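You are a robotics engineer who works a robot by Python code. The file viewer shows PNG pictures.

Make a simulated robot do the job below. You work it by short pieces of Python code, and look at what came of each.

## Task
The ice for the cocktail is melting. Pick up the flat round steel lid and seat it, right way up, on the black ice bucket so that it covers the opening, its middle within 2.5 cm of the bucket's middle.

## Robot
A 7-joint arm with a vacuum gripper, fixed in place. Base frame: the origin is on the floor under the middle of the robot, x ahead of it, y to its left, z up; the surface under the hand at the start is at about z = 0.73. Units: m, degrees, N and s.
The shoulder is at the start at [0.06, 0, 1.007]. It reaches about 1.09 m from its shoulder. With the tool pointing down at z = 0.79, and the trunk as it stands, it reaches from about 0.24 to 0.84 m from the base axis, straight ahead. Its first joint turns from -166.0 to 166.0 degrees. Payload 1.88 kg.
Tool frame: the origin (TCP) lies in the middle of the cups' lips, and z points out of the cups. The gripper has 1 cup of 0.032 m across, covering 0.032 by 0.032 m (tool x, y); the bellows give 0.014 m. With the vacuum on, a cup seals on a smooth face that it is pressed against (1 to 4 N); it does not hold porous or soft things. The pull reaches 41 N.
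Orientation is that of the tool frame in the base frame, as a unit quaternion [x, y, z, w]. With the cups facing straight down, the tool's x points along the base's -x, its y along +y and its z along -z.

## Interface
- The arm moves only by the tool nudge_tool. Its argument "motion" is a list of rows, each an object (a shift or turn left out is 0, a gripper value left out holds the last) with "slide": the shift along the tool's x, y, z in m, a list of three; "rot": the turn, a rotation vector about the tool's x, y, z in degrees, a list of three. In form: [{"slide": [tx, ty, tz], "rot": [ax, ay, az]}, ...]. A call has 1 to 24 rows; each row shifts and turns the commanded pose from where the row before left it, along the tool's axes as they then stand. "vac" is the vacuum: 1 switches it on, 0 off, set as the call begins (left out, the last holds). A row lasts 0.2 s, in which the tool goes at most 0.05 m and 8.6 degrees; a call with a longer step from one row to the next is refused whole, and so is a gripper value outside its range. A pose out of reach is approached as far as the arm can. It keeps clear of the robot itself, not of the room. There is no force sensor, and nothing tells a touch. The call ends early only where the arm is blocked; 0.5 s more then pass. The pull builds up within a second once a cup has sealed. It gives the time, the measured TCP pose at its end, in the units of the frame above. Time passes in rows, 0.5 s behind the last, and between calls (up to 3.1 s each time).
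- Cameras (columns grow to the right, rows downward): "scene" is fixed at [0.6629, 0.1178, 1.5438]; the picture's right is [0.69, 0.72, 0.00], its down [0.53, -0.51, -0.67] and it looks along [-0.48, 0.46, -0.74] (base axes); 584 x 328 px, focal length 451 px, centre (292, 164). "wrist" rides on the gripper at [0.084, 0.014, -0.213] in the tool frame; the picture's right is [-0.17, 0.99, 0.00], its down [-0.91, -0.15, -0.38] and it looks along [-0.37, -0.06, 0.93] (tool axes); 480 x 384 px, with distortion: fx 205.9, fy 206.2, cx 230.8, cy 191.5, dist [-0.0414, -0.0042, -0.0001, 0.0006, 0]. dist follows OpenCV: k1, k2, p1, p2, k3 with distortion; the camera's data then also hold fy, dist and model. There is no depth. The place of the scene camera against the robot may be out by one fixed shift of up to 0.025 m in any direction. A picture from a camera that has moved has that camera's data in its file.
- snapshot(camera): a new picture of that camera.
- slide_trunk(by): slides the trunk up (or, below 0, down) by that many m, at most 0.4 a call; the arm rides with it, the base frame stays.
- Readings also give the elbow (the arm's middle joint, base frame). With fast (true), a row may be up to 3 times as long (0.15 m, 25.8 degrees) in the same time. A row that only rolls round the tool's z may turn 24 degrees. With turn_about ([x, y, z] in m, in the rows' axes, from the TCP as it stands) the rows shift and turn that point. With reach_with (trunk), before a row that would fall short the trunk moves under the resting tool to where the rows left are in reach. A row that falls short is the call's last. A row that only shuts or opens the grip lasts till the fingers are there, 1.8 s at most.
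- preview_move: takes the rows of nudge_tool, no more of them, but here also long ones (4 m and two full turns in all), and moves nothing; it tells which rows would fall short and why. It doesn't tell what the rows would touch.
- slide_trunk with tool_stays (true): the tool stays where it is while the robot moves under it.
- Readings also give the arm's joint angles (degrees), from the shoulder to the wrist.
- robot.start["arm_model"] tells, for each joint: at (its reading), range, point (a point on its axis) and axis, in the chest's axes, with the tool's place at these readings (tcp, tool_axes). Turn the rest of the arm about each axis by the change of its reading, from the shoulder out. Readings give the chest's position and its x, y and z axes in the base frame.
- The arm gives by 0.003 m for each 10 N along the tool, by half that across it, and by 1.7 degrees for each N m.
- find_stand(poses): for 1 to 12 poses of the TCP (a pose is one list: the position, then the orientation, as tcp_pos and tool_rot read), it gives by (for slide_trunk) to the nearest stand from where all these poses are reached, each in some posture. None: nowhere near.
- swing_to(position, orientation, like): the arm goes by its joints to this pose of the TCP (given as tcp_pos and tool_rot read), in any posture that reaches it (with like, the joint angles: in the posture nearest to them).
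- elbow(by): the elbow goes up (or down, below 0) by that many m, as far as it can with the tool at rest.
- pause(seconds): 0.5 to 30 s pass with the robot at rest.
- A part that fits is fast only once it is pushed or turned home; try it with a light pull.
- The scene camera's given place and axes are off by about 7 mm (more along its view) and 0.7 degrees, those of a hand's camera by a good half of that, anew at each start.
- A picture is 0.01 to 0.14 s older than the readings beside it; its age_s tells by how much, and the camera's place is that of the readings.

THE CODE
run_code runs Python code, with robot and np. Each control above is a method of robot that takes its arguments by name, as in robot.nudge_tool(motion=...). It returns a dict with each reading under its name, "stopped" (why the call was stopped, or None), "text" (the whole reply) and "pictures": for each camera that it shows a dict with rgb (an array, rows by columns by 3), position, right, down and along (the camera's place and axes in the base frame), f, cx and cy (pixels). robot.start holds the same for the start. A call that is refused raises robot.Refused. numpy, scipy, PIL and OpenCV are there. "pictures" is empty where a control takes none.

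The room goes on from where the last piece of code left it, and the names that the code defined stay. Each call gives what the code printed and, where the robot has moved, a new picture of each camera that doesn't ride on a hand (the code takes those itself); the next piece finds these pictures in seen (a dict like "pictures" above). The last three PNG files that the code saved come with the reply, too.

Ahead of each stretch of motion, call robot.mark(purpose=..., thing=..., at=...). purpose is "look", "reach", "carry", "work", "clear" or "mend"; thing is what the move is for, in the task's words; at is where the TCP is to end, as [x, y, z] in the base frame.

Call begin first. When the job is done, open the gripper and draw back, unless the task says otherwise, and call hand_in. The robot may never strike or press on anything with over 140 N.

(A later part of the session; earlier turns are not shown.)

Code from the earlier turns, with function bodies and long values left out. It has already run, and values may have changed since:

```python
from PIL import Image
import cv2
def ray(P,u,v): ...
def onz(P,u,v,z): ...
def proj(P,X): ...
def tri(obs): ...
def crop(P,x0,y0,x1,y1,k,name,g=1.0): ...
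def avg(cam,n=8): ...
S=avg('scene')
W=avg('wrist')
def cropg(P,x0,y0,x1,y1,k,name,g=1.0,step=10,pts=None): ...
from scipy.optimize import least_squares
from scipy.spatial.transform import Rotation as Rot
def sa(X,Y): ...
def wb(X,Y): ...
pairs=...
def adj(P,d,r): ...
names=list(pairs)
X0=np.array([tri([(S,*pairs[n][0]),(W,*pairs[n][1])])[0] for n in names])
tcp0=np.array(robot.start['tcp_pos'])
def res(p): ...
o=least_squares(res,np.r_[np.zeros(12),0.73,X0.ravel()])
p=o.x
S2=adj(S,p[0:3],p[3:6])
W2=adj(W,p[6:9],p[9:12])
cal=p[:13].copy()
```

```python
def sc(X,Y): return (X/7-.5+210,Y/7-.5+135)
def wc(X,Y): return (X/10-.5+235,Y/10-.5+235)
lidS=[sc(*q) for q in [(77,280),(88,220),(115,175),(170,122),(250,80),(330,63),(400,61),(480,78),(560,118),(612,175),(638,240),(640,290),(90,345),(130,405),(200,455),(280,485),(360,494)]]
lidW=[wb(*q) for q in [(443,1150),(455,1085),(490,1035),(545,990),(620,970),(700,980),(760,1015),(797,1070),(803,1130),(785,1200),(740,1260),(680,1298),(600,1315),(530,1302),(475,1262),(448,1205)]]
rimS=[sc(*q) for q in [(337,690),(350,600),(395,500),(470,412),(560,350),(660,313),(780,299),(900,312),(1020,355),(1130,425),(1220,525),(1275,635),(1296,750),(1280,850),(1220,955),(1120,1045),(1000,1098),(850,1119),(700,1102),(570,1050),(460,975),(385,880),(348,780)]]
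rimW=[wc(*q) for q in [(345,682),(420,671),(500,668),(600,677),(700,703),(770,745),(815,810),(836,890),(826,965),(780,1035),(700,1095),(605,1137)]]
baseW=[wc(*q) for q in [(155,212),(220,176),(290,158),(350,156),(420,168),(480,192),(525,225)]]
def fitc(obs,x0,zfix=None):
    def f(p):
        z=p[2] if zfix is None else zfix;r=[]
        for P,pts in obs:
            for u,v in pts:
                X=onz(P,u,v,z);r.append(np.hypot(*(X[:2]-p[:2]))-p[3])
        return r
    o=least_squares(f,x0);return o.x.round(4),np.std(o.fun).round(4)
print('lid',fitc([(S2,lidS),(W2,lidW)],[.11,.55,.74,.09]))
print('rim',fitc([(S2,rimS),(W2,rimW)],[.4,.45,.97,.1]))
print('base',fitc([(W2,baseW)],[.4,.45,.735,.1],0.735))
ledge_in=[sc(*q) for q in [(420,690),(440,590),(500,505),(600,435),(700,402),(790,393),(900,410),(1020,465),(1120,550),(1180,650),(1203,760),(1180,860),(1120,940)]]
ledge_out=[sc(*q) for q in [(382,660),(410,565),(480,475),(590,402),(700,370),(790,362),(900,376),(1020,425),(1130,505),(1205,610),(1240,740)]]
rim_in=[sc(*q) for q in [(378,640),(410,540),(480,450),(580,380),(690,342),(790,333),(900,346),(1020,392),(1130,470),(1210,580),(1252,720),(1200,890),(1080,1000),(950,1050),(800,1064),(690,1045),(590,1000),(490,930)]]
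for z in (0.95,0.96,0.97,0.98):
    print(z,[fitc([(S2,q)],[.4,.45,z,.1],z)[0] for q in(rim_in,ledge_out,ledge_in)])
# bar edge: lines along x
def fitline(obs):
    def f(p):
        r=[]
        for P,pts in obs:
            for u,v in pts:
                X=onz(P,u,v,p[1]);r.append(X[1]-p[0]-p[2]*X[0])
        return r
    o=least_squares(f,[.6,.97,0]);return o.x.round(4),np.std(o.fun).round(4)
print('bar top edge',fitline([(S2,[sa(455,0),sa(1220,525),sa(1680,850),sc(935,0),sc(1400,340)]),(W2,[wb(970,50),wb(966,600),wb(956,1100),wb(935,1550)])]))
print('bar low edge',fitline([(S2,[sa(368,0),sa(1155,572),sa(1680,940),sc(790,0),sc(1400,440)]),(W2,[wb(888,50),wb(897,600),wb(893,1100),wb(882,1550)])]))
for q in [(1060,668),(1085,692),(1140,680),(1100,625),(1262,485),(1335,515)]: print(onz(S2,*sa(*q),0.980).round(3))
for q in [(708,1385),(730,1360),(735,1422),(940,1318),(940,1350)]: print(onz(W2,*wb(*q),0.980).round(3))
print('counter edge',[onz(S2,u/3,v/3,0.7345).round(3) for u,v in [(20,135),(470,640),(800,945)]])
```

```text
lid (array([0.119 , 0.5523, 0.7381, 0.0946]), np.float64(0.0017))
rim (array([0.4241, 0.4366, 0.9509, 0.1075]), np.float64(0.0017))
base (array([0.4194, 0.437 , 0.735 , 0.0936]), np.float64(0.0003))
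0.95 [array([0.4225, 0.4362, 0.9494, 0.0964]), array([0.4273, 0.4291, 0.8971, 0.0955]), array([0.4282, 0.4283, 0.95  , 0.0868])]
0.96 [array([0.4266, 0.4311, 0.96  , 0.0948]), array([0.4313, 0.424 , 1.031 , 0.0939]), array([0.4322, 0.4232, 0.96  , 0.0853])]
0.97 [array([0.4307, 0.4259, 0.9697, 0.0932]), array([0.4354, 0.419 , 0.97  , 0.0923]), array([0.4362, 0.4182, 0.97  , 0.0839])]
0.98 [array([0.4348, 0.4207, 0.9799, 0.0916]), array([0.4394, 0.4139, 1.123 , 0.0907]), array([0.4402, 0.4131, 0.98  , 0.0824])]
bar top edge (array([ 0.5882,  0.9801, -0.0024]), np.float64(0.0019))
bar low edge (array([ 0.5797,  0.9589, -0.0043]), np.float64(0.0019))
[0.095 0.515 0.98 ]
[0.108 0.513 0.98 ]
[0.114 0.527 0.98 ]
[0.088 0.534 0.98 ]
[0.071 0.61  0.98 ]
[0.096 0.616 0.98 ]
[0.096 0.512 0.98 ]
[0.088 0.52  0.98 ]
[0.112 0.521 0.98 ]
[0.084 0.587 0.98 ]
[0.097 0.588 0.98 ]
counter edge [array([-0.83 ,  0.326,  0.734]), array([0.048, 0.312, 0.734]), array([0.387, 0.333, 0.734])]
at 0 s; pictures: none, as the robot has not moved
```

```python
from scipy.spatial.transform import Slerp
from scipy.interpolate import CubicSpline
R0=Rot.from_quat([0,1,0,0])
def ori(yaw,tilt=0,phi=0):
    # tool down, turned by yaw about base z; its back end leans by tilt toward azimuth phi
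    ax=np.array([-np.sin(np.radians(phi)),np.cos(np.radians(phi)),0])
    return Rot.from_rotvec(ax*np.radians(tilt))*Rot.from_euler('z',yaw,degrees=True)*R0
cmd=[np.array(robot.start['tcp_pos']),R0]
def rows_of(poses,start=None):
    p,R=start or cmd;out=[]
    for q,Q in poses:
        out.append({'slide':[float(a) for a in R.inv().apply(q-p)],'rot':[float(a) for a in (R.inv()*Q).as_rotvec(degrees=True)]})
        p,R=q,Q
    return out
def prof(n,a=0.25):
    t=(np.arange(n)+.5)/n;v=np.minimum(1,np.minimum(t,1-t)/a);s=np.cumsum(v);return s/s[-1]
def bez(ctrl,m=400):
    from scipy.special import comb
    c=np.array(ctrl,float);n=len(c)-1;t=np.linspace(0,1,m)[:,None]
    return sum(comb(n,i)*t**i*(1-t)**(n-i)*c[i] for i in range(n+1))
def along(curve,Ra,Rb,n,a=0.25,rot_span=(0,1)):
    L=np.r_[0,np.cumsum(np.linalg.norm(np.diff(curve,axis=0),axis=1))];sl=Slerp([0,1],Rot.concatenate([Ra,Rb]));out=[]
    for s in prof(n,a):
        q=np.array([np.interp(s*L[-1],L,curve[:,k]) for k in range(3)])
        out.append((q,sl(np.clip((s-rot_span[0])/(rot_span[1]-rot_span[0]),0,1))))
    return out
def stats(rows): return max(np.linalg.norm(r['slide']) for r in rows),max(np.linalg.norm(r['rot']) for r in rows)
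def go(poses,**k):
    r=robot.nudge_tool(motion=rows_of(poses),**k);cmd[0],cmd[1]=poses[-1]
    print(r['text']);print('stopped',r['stopped'],'err',(np.array(r['tcp_pos'])-cmd[0]).round(4),(Rot.from_quat(r['tool_rot'])*cmd[1].inv()).as_rotvec(degrees=True).round(2))
    return r
Rpre=ori(90,6,-35)
P1=along(bez([cmd[0],[0.09,0.375,1.07],[0.185,0.40,0.96],[0.172,0.468,0.81]]),R0,Rpre,15,0.2)
rows=rows_of(P1);print(stats(rows))
tip=np.array([0.101,0.522,0.98])
for q,Q in P1:
    u=-Q.apply([0,0,1]);a=q+u*(0.98-q[2])/u[2];camp=q+Q.apply([.084,.014,-.213])
    print(q.round(3),'axis-tip',round(np.linalg.norm(a-tip),3),'cam',camp.round(3))
print(robot.preview_move(motion=rows)['text'])
```

```text
(np.float64(0.035760917484857116), np.float64(7.5130780278165314))
[-0.057  0.387  1.106] axis-tip 0.208 cam [-0.141  0.398  1.319]
[-0.039  0.385  1.101] axis-tip 0.195 cam [-0.124  0.391  1.314]
[-0.011  0.384  1.091] axis-tip 0.177 cam [-0.096  0.379  1.305]
[0.021 0.384 1.077] axis-tip 0.158 cam [-0.061  0.366  1.29 ]
[0.052 0.386 1.059] axis-tip 0.143 cam [-0.026  0.355  1.272]
[0.081 0.389 1.038] axis-tip 0.132 cam [0.007 0.346 1.251]
[0.106 0.394 1.013] axis-tip 0.126 cam [0.04  0.34  1.226]
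[0.128 0.402 0.986] axis-tip 0.123 cam [0.07  0.337 1.198]
[0.146 0.411 0.956] axis-tip 0.122 cam [0.097 0.337 1.168]
[0.159 0.421 0.925] axis-tip 0.12 cam [0.12  0.34  1.135]
[0.168 0.433 0.892] axis-tip 0.118 cam [0.141 0.346 1.102]
[0.172 0.447 0.859] axis-tip 0.115 cam [0.157 0.354 1.069]
[0.173 0.458 0.832] axis-tip 0.111 cam [0.169 0.363 1.04 ]
[0.172 0.466 0.815] axis-tip 0.108 cam [0.174 0.369 1.024]
[0.172 0.468 0.81 ] axis-tip 0.107 cam [0.176 0.371 1.018]
every row is in reach
at 0 s; pictures: scene
```

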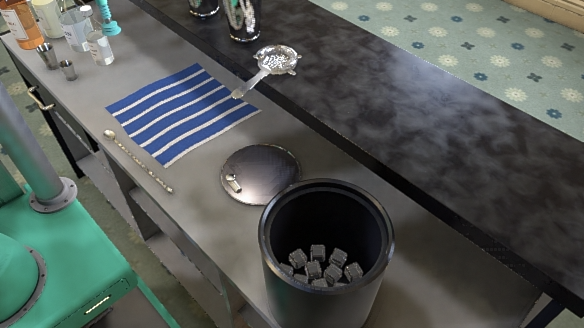

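```python
robot.mark(purpose='reach',thing='flat round steel lid',at=[0.172,0.468,0.81])
r=go(P1)
Sa=avg('scene');Wa=avg('wrist')
cropg(Sa,130,0,400,230,6,'a.png',0.8)
cropg(Wa,0,0,480,384,3,'b.png',0.8,20)
```

```text
t: 4.2
tcp_pos: [0.1725, 0.4668, 0.812]
tool_rot: [-0.704, 0.708, 0.053, -0.011]
joint angles: [-72.6, 0.6, 37.0, 93.6, -6.5, 55.2, -37.2]
elbow: [0.1061, 0.1493, 1.3393]
joints allow a turn about the tool's z of: [210.0, -130.0]
trunk travel left (down, up): [-0.45, 0.14]
chest position: [-0.0001, 0.0012, 1.0066]
chest axes: [[1.0, 0.0, 0.0002], [0.0, 1.0, -0.0011], [-0.0002, 0.0011, 1.0]]
stopped None err [ 0.0005 -0.0012  0.002 ] [-0.05  0.28 -0.31]
at 4 s; pictures: scene, a.png, b.png
```

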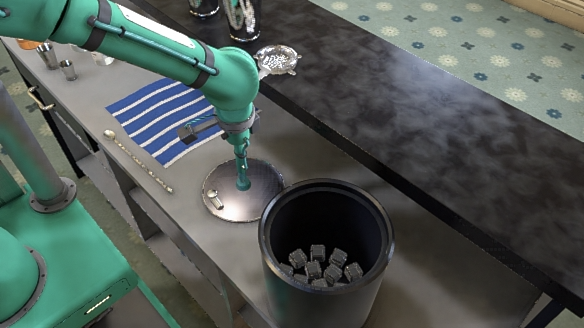

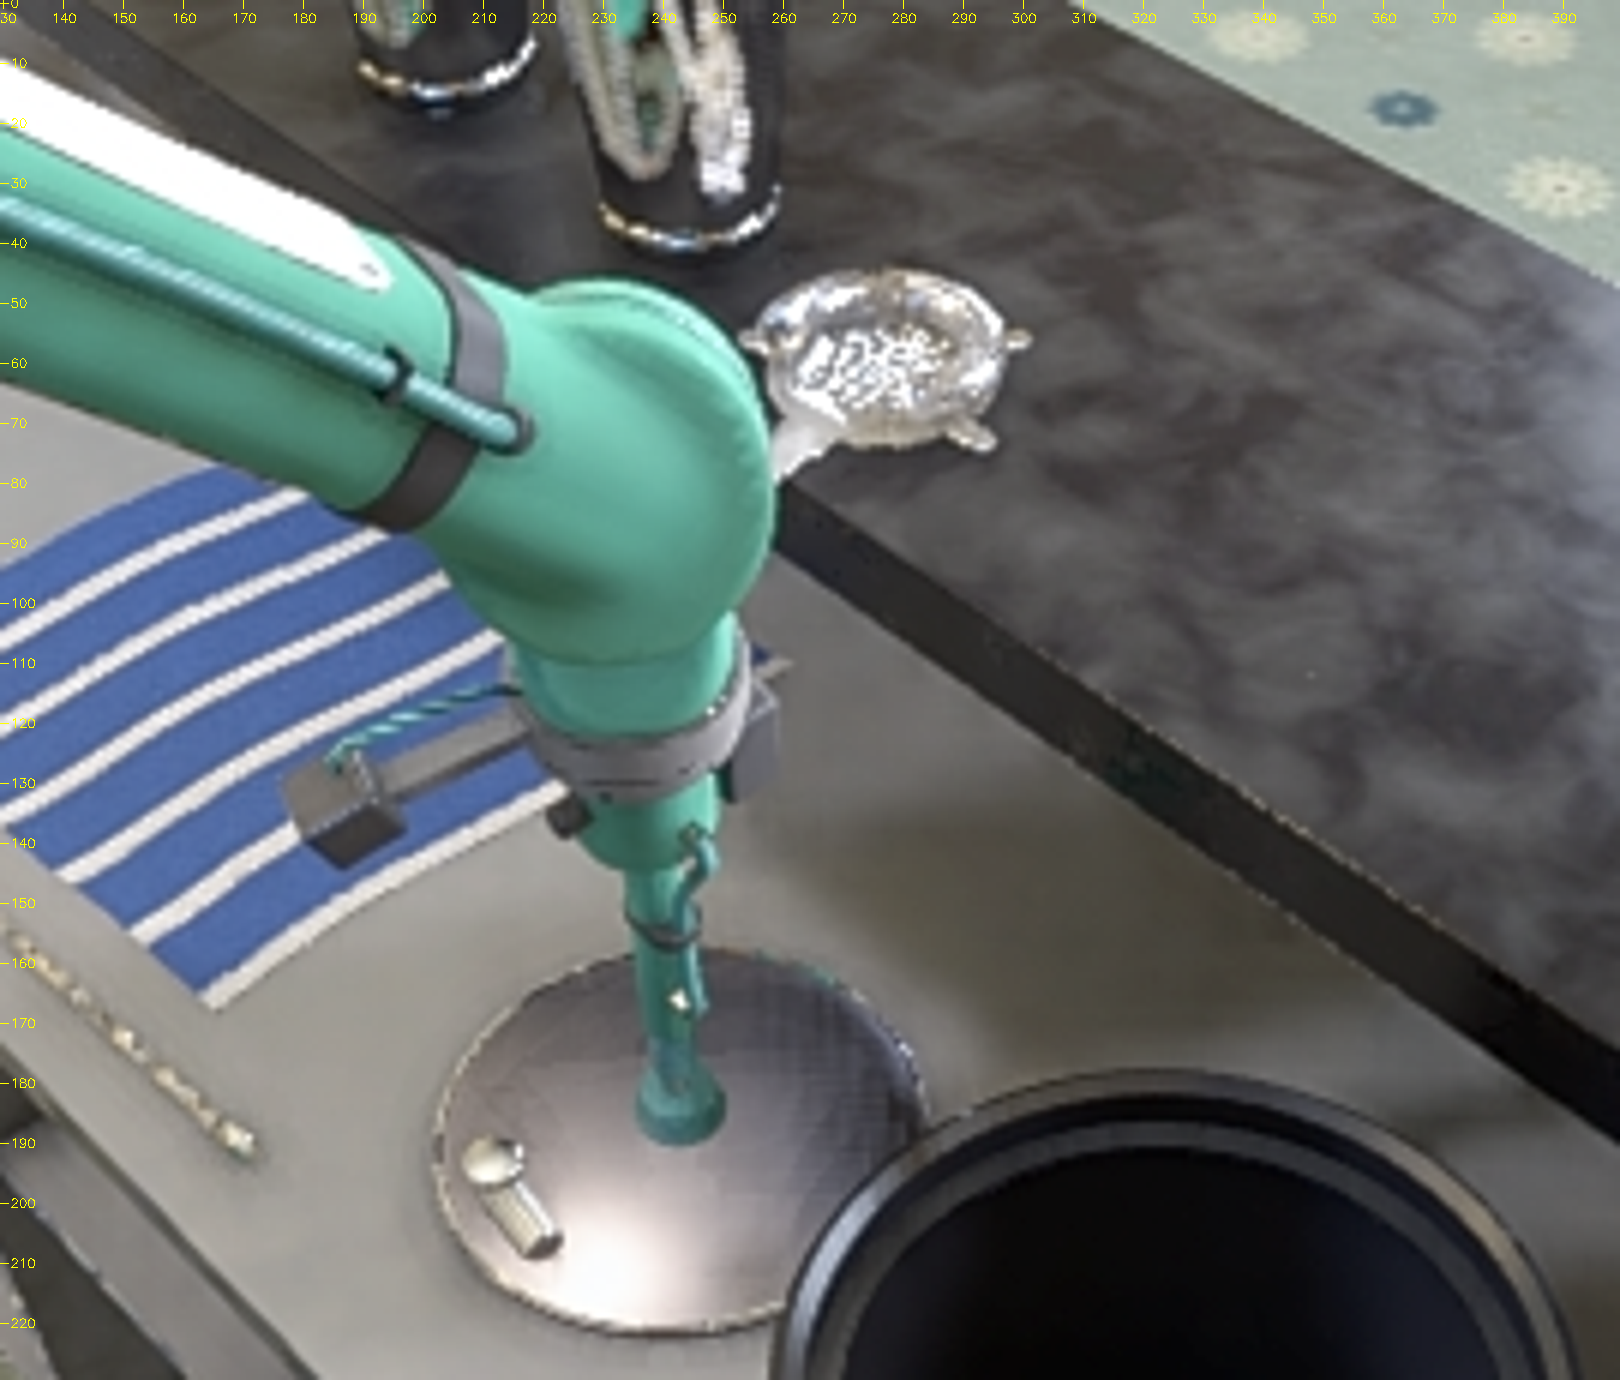

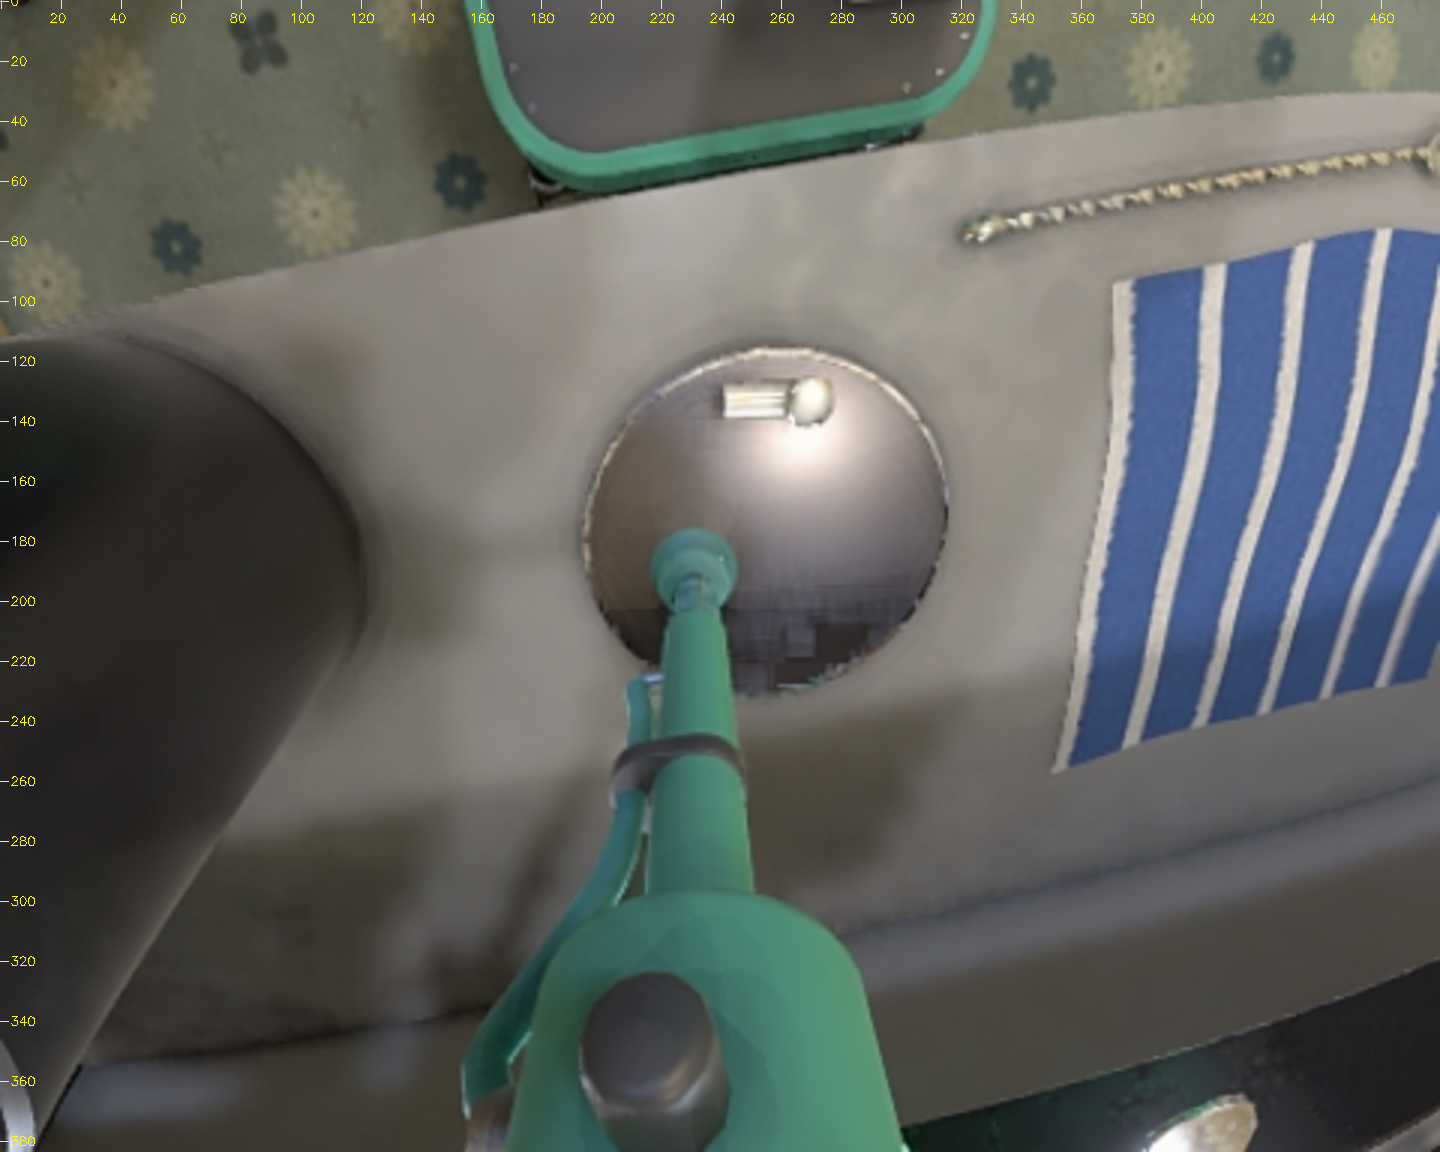

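```python
def adjS(P): return adj(P,cal[0:3],cal[3:6])
Wref=W
def adjW(P,c=None):
    c=cal if c is None else c
    # carry the correction in the camera's own axes
    A0=np.array([Wref['right'],Wref['down'],Wref['along']]).T;A=np.array([P['right'],P['down'],P['along']]).T
    M=A@A0.T
    return adj(P,M@c[6:9],M@c[9:12])
Sa2=adjS(Sa);Wa2=adjW(Wa)
def s6(X,Y): return (X/6-.5+130,Y/6-.5)
def w3(X,Y): return (X/3-.5,Y/3-.5)
lS=[s6(*q) for q in [(433,1150),(445,1090),(480,1035),(540,985),(620,953),(720,947),(800,965),(870,1010),(915,1070),(928,1120),(445,1215),(490,1280),(560,1320),(650,1337),(750,1328)]]
lW=[w3(*q) for q in [(582,540),(592,475),(630,412),(690,366),(770,346),(840,357),(905,400),(940,460),(949,520),(935,590),(895,648),(840,682),(780,696),(592,600),(630,655)]]
print('lid',fitc([(Sa2,lS),(Wa2,lW)],[.11,.5,.74,.09]),fitc([(Sa2,lS)],[.11,.5,.74,.09],0.739),fitc([(Wa2,lW)],[.11,.5,.74,.09],0.739))
print('ball',tri([(Sa2,*s6(492,1162)),(Wa2,*w3(811,400))]))
print('towel',tri([(Sa2,*sa(600,1180)),(Wa2,*w3(1113,282))]),tri([(Sa2,*sa(1278,774)),(Wa2,*w3(1051,773))]))
print('spoon end',tri([(Sa2,*sa(628,1330)),(Wa2,*w3(980,230))]))
print('tcp',proj(Sa2,r['tcp_pos']),s6(680,1112),proj(Wa2,r['tcp_pos']))
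q=np.array(r['tcp_pos']);Q=Rot.from_quat(r['tool_rot'])
pts=[q+Q.apply([0,0,-d]) for d in np.arange(0,0.33,0.02)]
for d,rad in((0.24,0.031),(0.306,0.04)):
    pts+=[q+Q.apply([rad*np.cos(a),rad*np.sin(a),-d]) for a in np.linspace(0,6.28,24)]
cropg(Sa,160,30,310,230,7,'a.png',0.8,pts=proj(Sa2,np.array(pts)))
d=np.abs(Sa['rgb'].astype(int)-S['rgb'].astype(int)).sum(2)
Image.fromarray(np.clip(d*2,0,255).astype(np.uint8)).resize((1168,656)).save('d.png')
cropg(Wa,180,100,330,250,8,'b.png',0.9)
```

```text
lid (array([0.1326, 0.4897, 0.7456, 0.0928]), np.float64(0.0019)) (array([0.1274, 0.4923, 0.7123, 0.0947]), np.float64(0.0009)) (array([0.1326, 0.4932, 0.74  , 0.0938]), np.float64(0.0015))
ball (array([0.11471336, 0.4185765 , 0.7732767 ]), [0.0003, 0.0003])
towel (array([-0.03598815,  0.39572005,  0.74638247]), [0.0032, 0.0032]) (array([-0.04312847,  0.70250597,  0.73096854]), [0.0043, 0.0043])
spoon end (array([0.03102248, 0.36535344, 0.75422711]), [0.0038, 0.0038])
tcp [[244.49312974 184.89066838]] (242.83333333333331, 184.83333333333334) [[232.62341042 191.0276985 ]]
at 4 s; pictures: a.png, d.png, b.png
```

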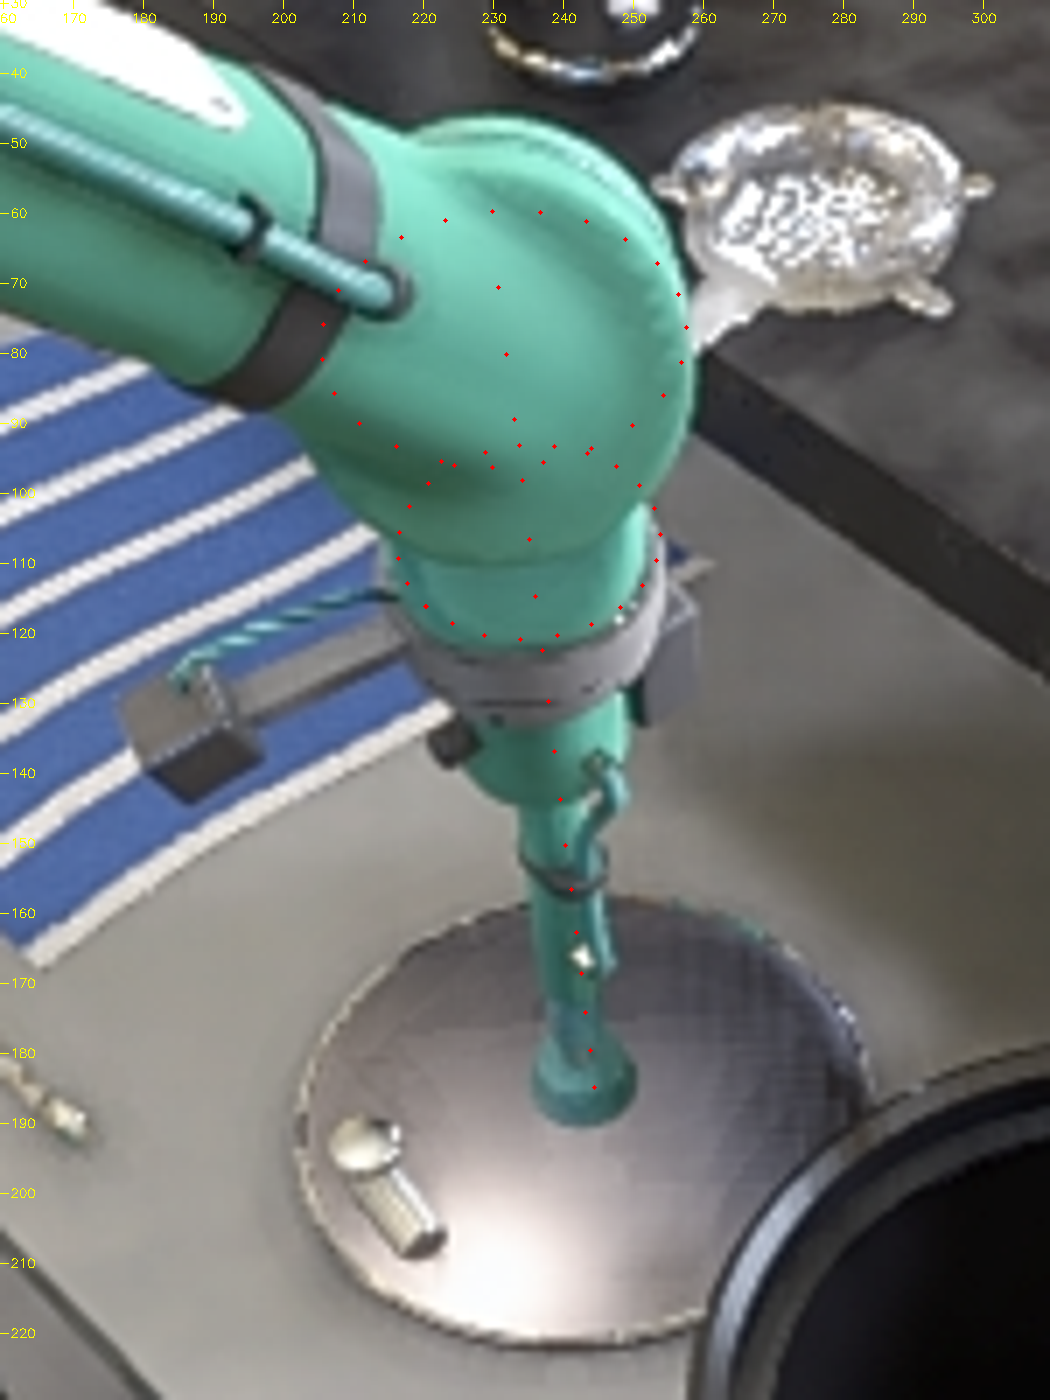

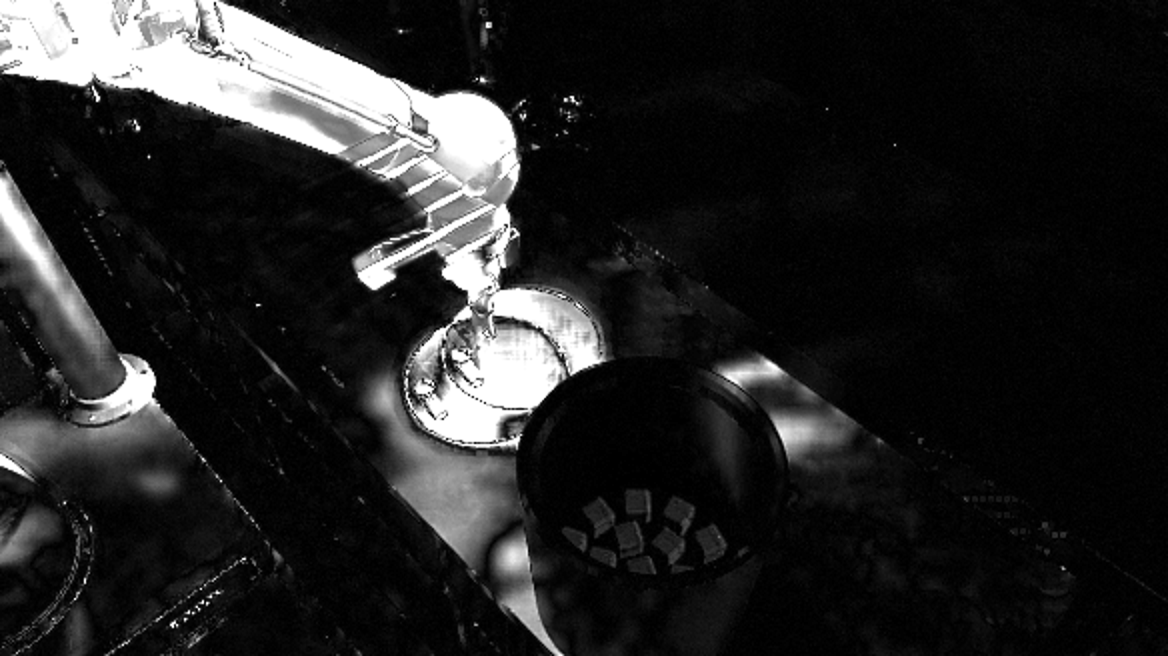

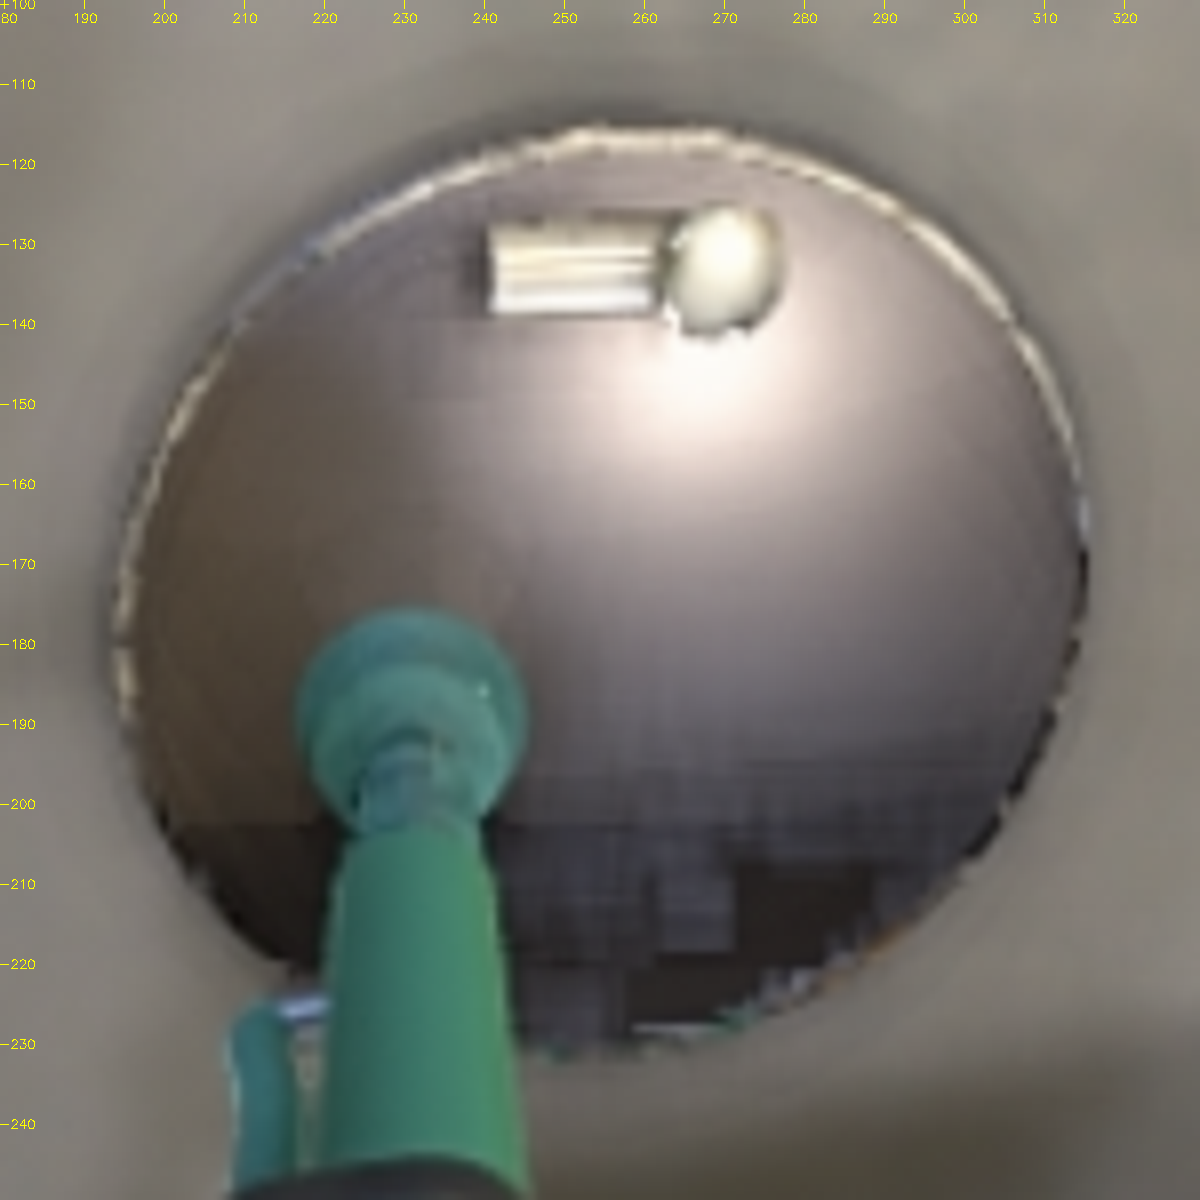

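```python
cropg(Wa,330,60,480,270,6,'a.png',0.9)
cropg(Wa,330,300,480,384,8,'b.png',0.7)
cropg(Wa,0,90,140,384,4,'c.png',0.5)
print({k:v for k,v in Wa.items() if k!='rgb'})
```

```text
{'position': array([0.1778, 0.3693, 1.0187]), 'right': array([-0.9815,  0.1651,  0.0975]), 'down': array([0.1908, 0.8909, 0.4122]), 'along': array([-0.0188,  0.4232, -0.9058]), 'f': 205.9, 'cx': 230.8, 'cy': 191.5, 'fy': 206.2, 'dist': array([-0.0414, -0.0042, -0.0001,  0.0006,  0.    ]), 'model': 'radial', 'age_s': 0.023}
at 4 s; pictures: a.png, b.png, c.png
```

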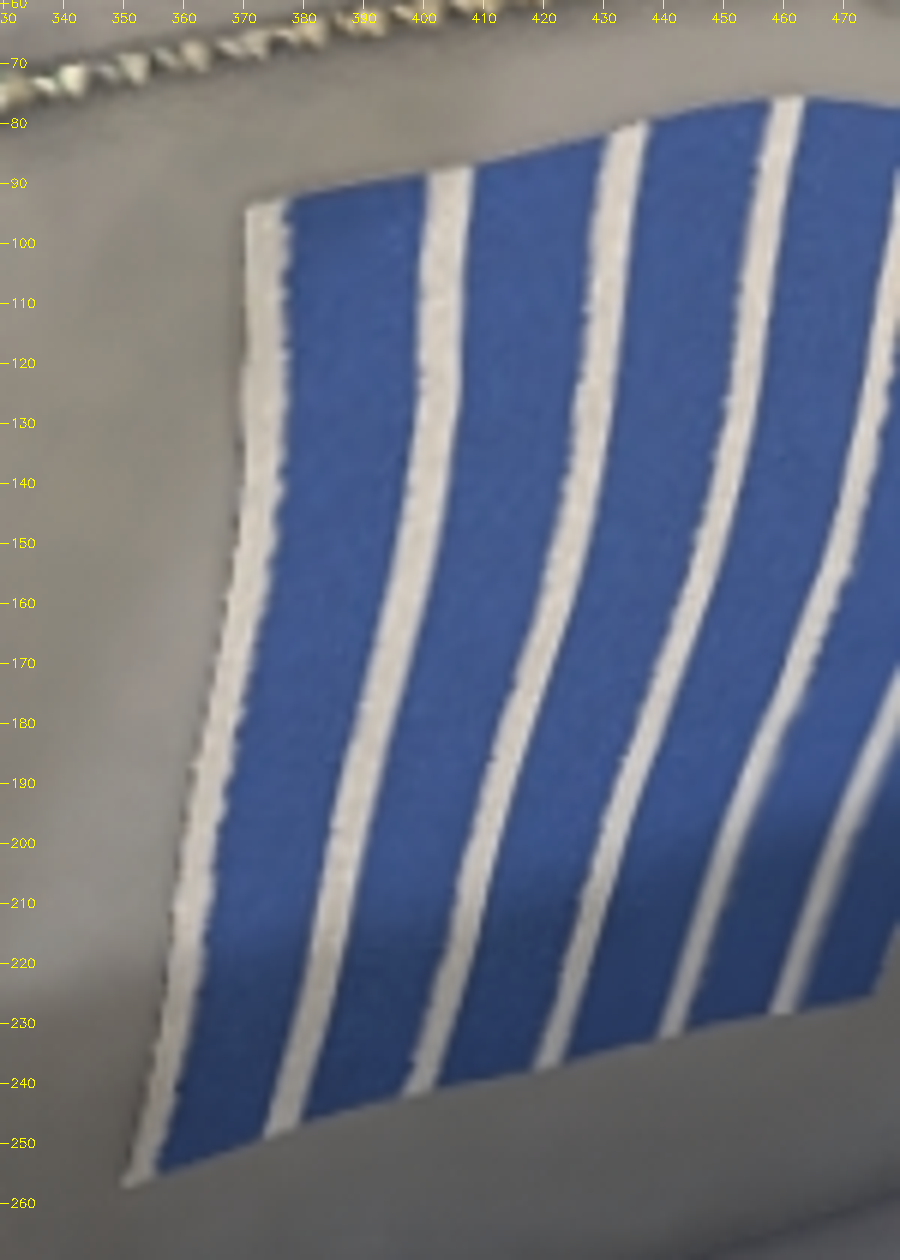

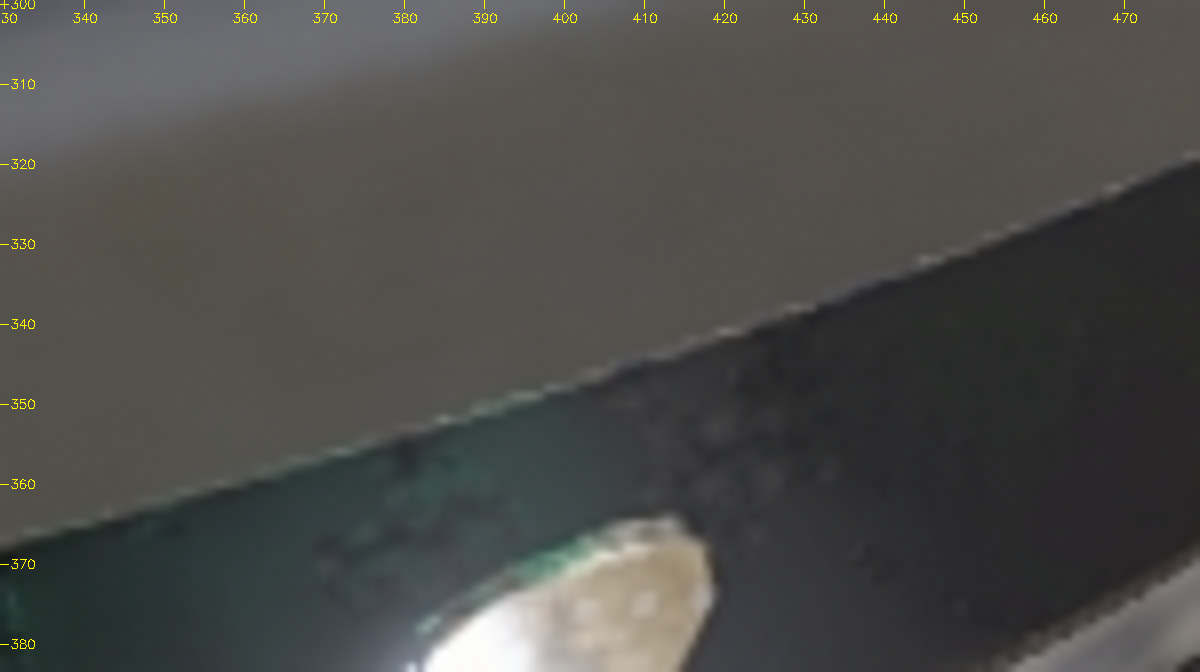

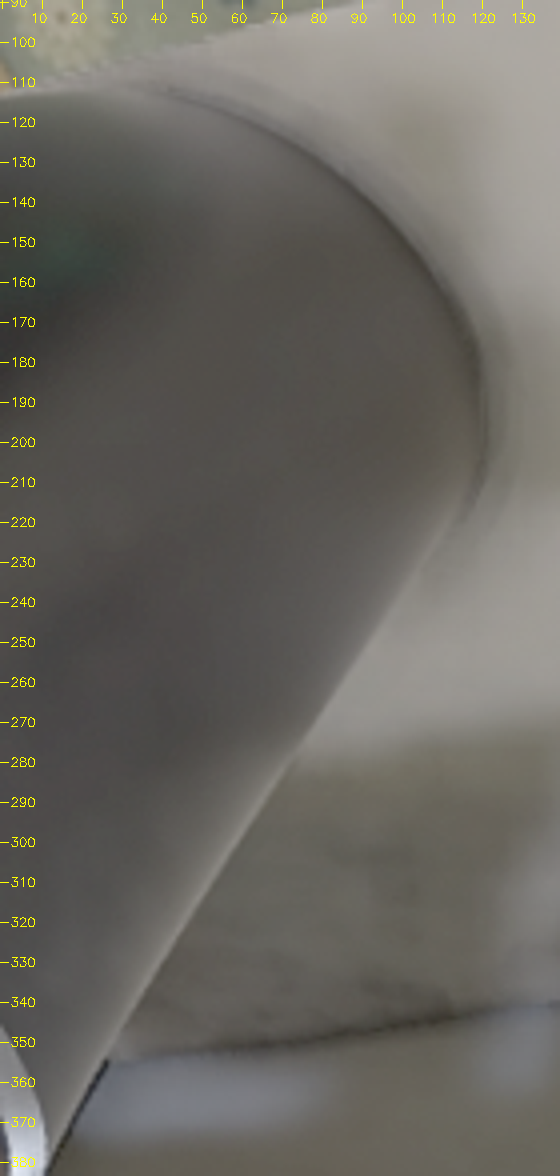

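```python
def wa(X,Y): return (X/6-.5+330,Y/6-.5+60)
def w8(X,Y): return (X/8-.5+180,Y/8-.5+100)
def w4(X,Y): return (X/4-.5,Y/4-.5+90)
obs={n:{'S':pairs[n][0],'W0':pairs[n][1]} for n in pairs}
flat={n for n in pairs if pairs[n][2]}
obs['t6']['W1']=wa(246,206);obs['t5']['W1']=wa(450,169);obs['t4']['W1']=wa(630,126);obs['t3']['W1']=wa(788,97)
obs['spend']['W1']=w3(980,230)
for n,a,b in[('f6',sa(1278,773),wa(121,1189)),('f5',sa(1168,716),wa(282,1134)),('f3',sa(1008,599),wa(548,1068)),('f2',sa(934,544),wa(671,1037)),('f1',sa(872,487),wa(783,1014)),('f0',sa(821,438),wa(875,995))]:
    obs[n]={'S':a,'W1':b};flat.add(n)
obs['ball2']={'S':s6(492,1162),'W1':w8(724,270)}
lW=[w8(*q) for q in [(114,640),(135,520),(185,395),(260,290),(380,200),(500,150),(620,124),(740,133),(860,173),(970,250),(1045,360),(1085,480),(1088,580),(1060,720),(1000,835),(900,945),(780,1020),(650,1060),(560,1062),(130,750),(190,870),(270,960)]]
baseW1=[w4(*q) for q in [(160,90),(250,120),(320,165),(390,230),(445,300),(478,370),(487,430),(480,490)]]
cams0={'S':S,'W0':W,'W1':Wa}
tcps=[(tcp0,sa(222,214),'W0',wb(249,1142)),(np.array(r['tcp_pos']),s6(680,1112),'W1',w8(412,722))]
nm=list(obs)
def mk(p):
    C={'S':adj(S,p[0:3],p[3:6])}
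    for i,k in enumerate(['W0','W1']):
        P=adjW(cams0[k],p);C[k]=adj(P,p[13+6*i:16+6*i],p[16+6*i:19+6*i])
    return C
def circ(P,pts,c,z,rad,sg):
    out=[]
    for u,v in pts:
        X=onz(P,u,v,z);out.append((np.hypot(*(X[:2]-c))-rad)/(np.linalg.norm(X-P['position'])/P['f'])/sg)
    return out
def res2(p):
    C=mk(p);zt=p[12];e=p[25:38];X=p[38:].reshape(-1,3);rr=[]
    for n,x in zip(nm,X):
        for k,uv in obs[n].items(): rr+=list((proj(C[k],x)[0]-uv)/(0.5 if n in flat else 1))
        if n in flat: rr.append((x[2]-zt-0.002)/0.0015)
    for t,a,k,b in tcps: rr+=list((proj(C['S'],t)[0]-a)/0.8)+list((proj(C[k],t)[0]-b)/0.8)
    l0,l1,lr,lz,bc,bz,br,bb=e[0:2],e[2:4],e[4],e[5],e[6:8],e[8],e[9],e[10]
    rr+=circ(C['S'],lidS,l0,lz,lr,1)+circ(C['W0'],lidW,l0,lz,lr,1)+circ(C['S'],lS,l1,lz,lr,1)+circ(C['W1'],lW,l1,lz,lr,1)
    rr+=circ(C['S'],rimS,bc,bz,br,1)+circ(C['W0'],rimW,bc,bz,br,1.5)+circ(C['W0'],baseW,bc,zt,bb,1.5)+circ(C['W1'],baseW1,bc,zt,bb,1.5)
    rr+=list(e[11:])
    rr+=list(p[0:3]/0.014)+list(p[3:6]/np.radians(.5))+list(p[6:9]/0.003)+list(p[9:12]/np.radians(.35))+[(zt-0.73)/0.006]
    for i in range(2): rr+=list(p[13+6*i:16+6*i]/0.001)+list(p[16+6*i:19+6*i]/np.radians(.2))
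    return np.array(rr)
C=mk(np.r_[cal,np.zeros(12)])
X0=np.array([tri([(C[k],*uv) for k,uv in obs[n].items()])[0] for n in nm])
o=least_squares(res2,np.r_[cal,np.zeros(12),.119,.552,.13,.492,.094,.74,.423,.437,.951,.107,.094,0,0,X0.ravel()],x_scale=0.01)
p=o.x;print(o.cost,len(o.fun),p[0:3].round(4),np.degrees(p[3:6]).round(2),p[6:9].round(4),np.degrees(p[9:12]).round(2),'zt',p[12])
print(p[13:25].round(4));print('lid0,lid1,r,z,bucket,z,r,rb',p[25:36].round(4))
for n,x in zip(nm,p[38:].reshape(-1,3)):print(n,x.round(4))
cal=p[:13].copy();C=mk(p);sol=p.copy()
print('tip in W1',proj(C['W1'],p[38:].reshape(-1,3)[nm.index('tip')]))
cov=np.linalg.pinv(o.jac.T@o.jac);print('sd',np.sqrt(np.diag(cov))[[12,27,28,30,31,32,33]].round(4))
```

```text
26.6993378875038 254 [0.0111 0.0097 0.0109] [-0.43 -0.7   0.08] [ 0.001 -0.001  0.004] [ 0.34  0.09 -0.13] zt 0.7289558091746384
[-0.0002 -0.0008 -0.     -0.0001  0.001   0.0027 -0.0006  0.0003  0.0006
  0.0002  0.0022 -0.0034]
lid0,lid1,r,z,bucket,z,r,rb [0.1206 0.5568 0.1282 0.4965 0.0957 0.7327 0.4283 0.4392 0.9487 0.1082
 0.0995]
t0 [-0.3509  0.4021  0.7311]
t1 [-0.3067  0.4024  0.7308]
t2 [-0.2559  0.3996  0.7304]
t3 [-0.2052  0.3933  0.731 ]
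t4 [-0.1553  0.3954  0.7311]
t5 [-0.1054  0.3992  0.7303]
t6 [-0.0502  0.4003  0.7306]
spoon [-0.2432  0.3579  0.7339]
spend [0.017  0.3686 0.7324]
tip [0.105  0.5168 0.9792]
pr1 [0.0286 0.6343 0.9792]
ball [0.0987 0.4851 0.7553]
f6 [-0.0428  0.7057  0.7309]
f5 [-0.0999  0.6974  0.7309]
f3 [-0.2017  0.6972  0.731 ]
f2 [-0.2519  0.6975  0.7312]
f1 [-0.3019  0.7016  0.7311]
f0 [-0.3459  0.7058  0.7312]
ball2 [0.1073 0.4241 0.7567]
tip in W1 [[399.84482236 370.59330183]]
sd [0.002  0.001  0.0012 0.0022 0.0017 0.0019 0.0021]
at 4 s; pictures: none, as the robot has not moved
```

```python
Rg=ori(90,4,-54);G=np.array([0.140,0.479,0.7265]);u=-Rg.apply([0,0,1])
P2=along(bez([cmd[0],[0.152,0.472,0.79],G+u*0.04,G+u*0.016]),cmd[1],Rg,5,0.25)
P2+=[(G+u*0.008,Rg),(G+u*0.003,Rg),(G,Rg)]
print(stats(rows_of(P2)))
robot.mark(purpose='reach',thing='flat round steel lid',at=[float(a) for a in G])
r=go(P2,vac=1)
Sb=avg('scene');Wb=avg('wrist')
cropg(Sb,160,30,320,240,6,'a.png',0.8)
cropg(Wb,0,0,480,384,3,'b.png',0.8,20)
```

```text
(np.float64(0.020219643223799752), np.float64(0.6767589609577683))
t: 6.2
tcp_pos: [0.1387, 0.476, 0.7361]
tool_rot: [-0.705, 0.708, 0.032, 0.006]
joint angles: [-78.7, 5.9, 42.0, 91.9, -7.0, 43.8, -25.8]
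elbow: [0.0964, 0.1882, 1.3081]
joints allow a turn about the tool's z of: [200.0, -140.0]
trunk travel left (down, up): [-0.45, 0.14]
chest position: [-0.0001, -0.0003, 1.0072]
chest axes: [[1.0, -0.0001, 0.0008], [0.0001, 1.0, 0.0008], [-0.0008, -0.0008, 1.0]]
stopped None err [-0.0013 -0.003   0.0096] [-0.16 -0.24 -0.25]
at 6 s; pictures: scene, a.png, b.png
```

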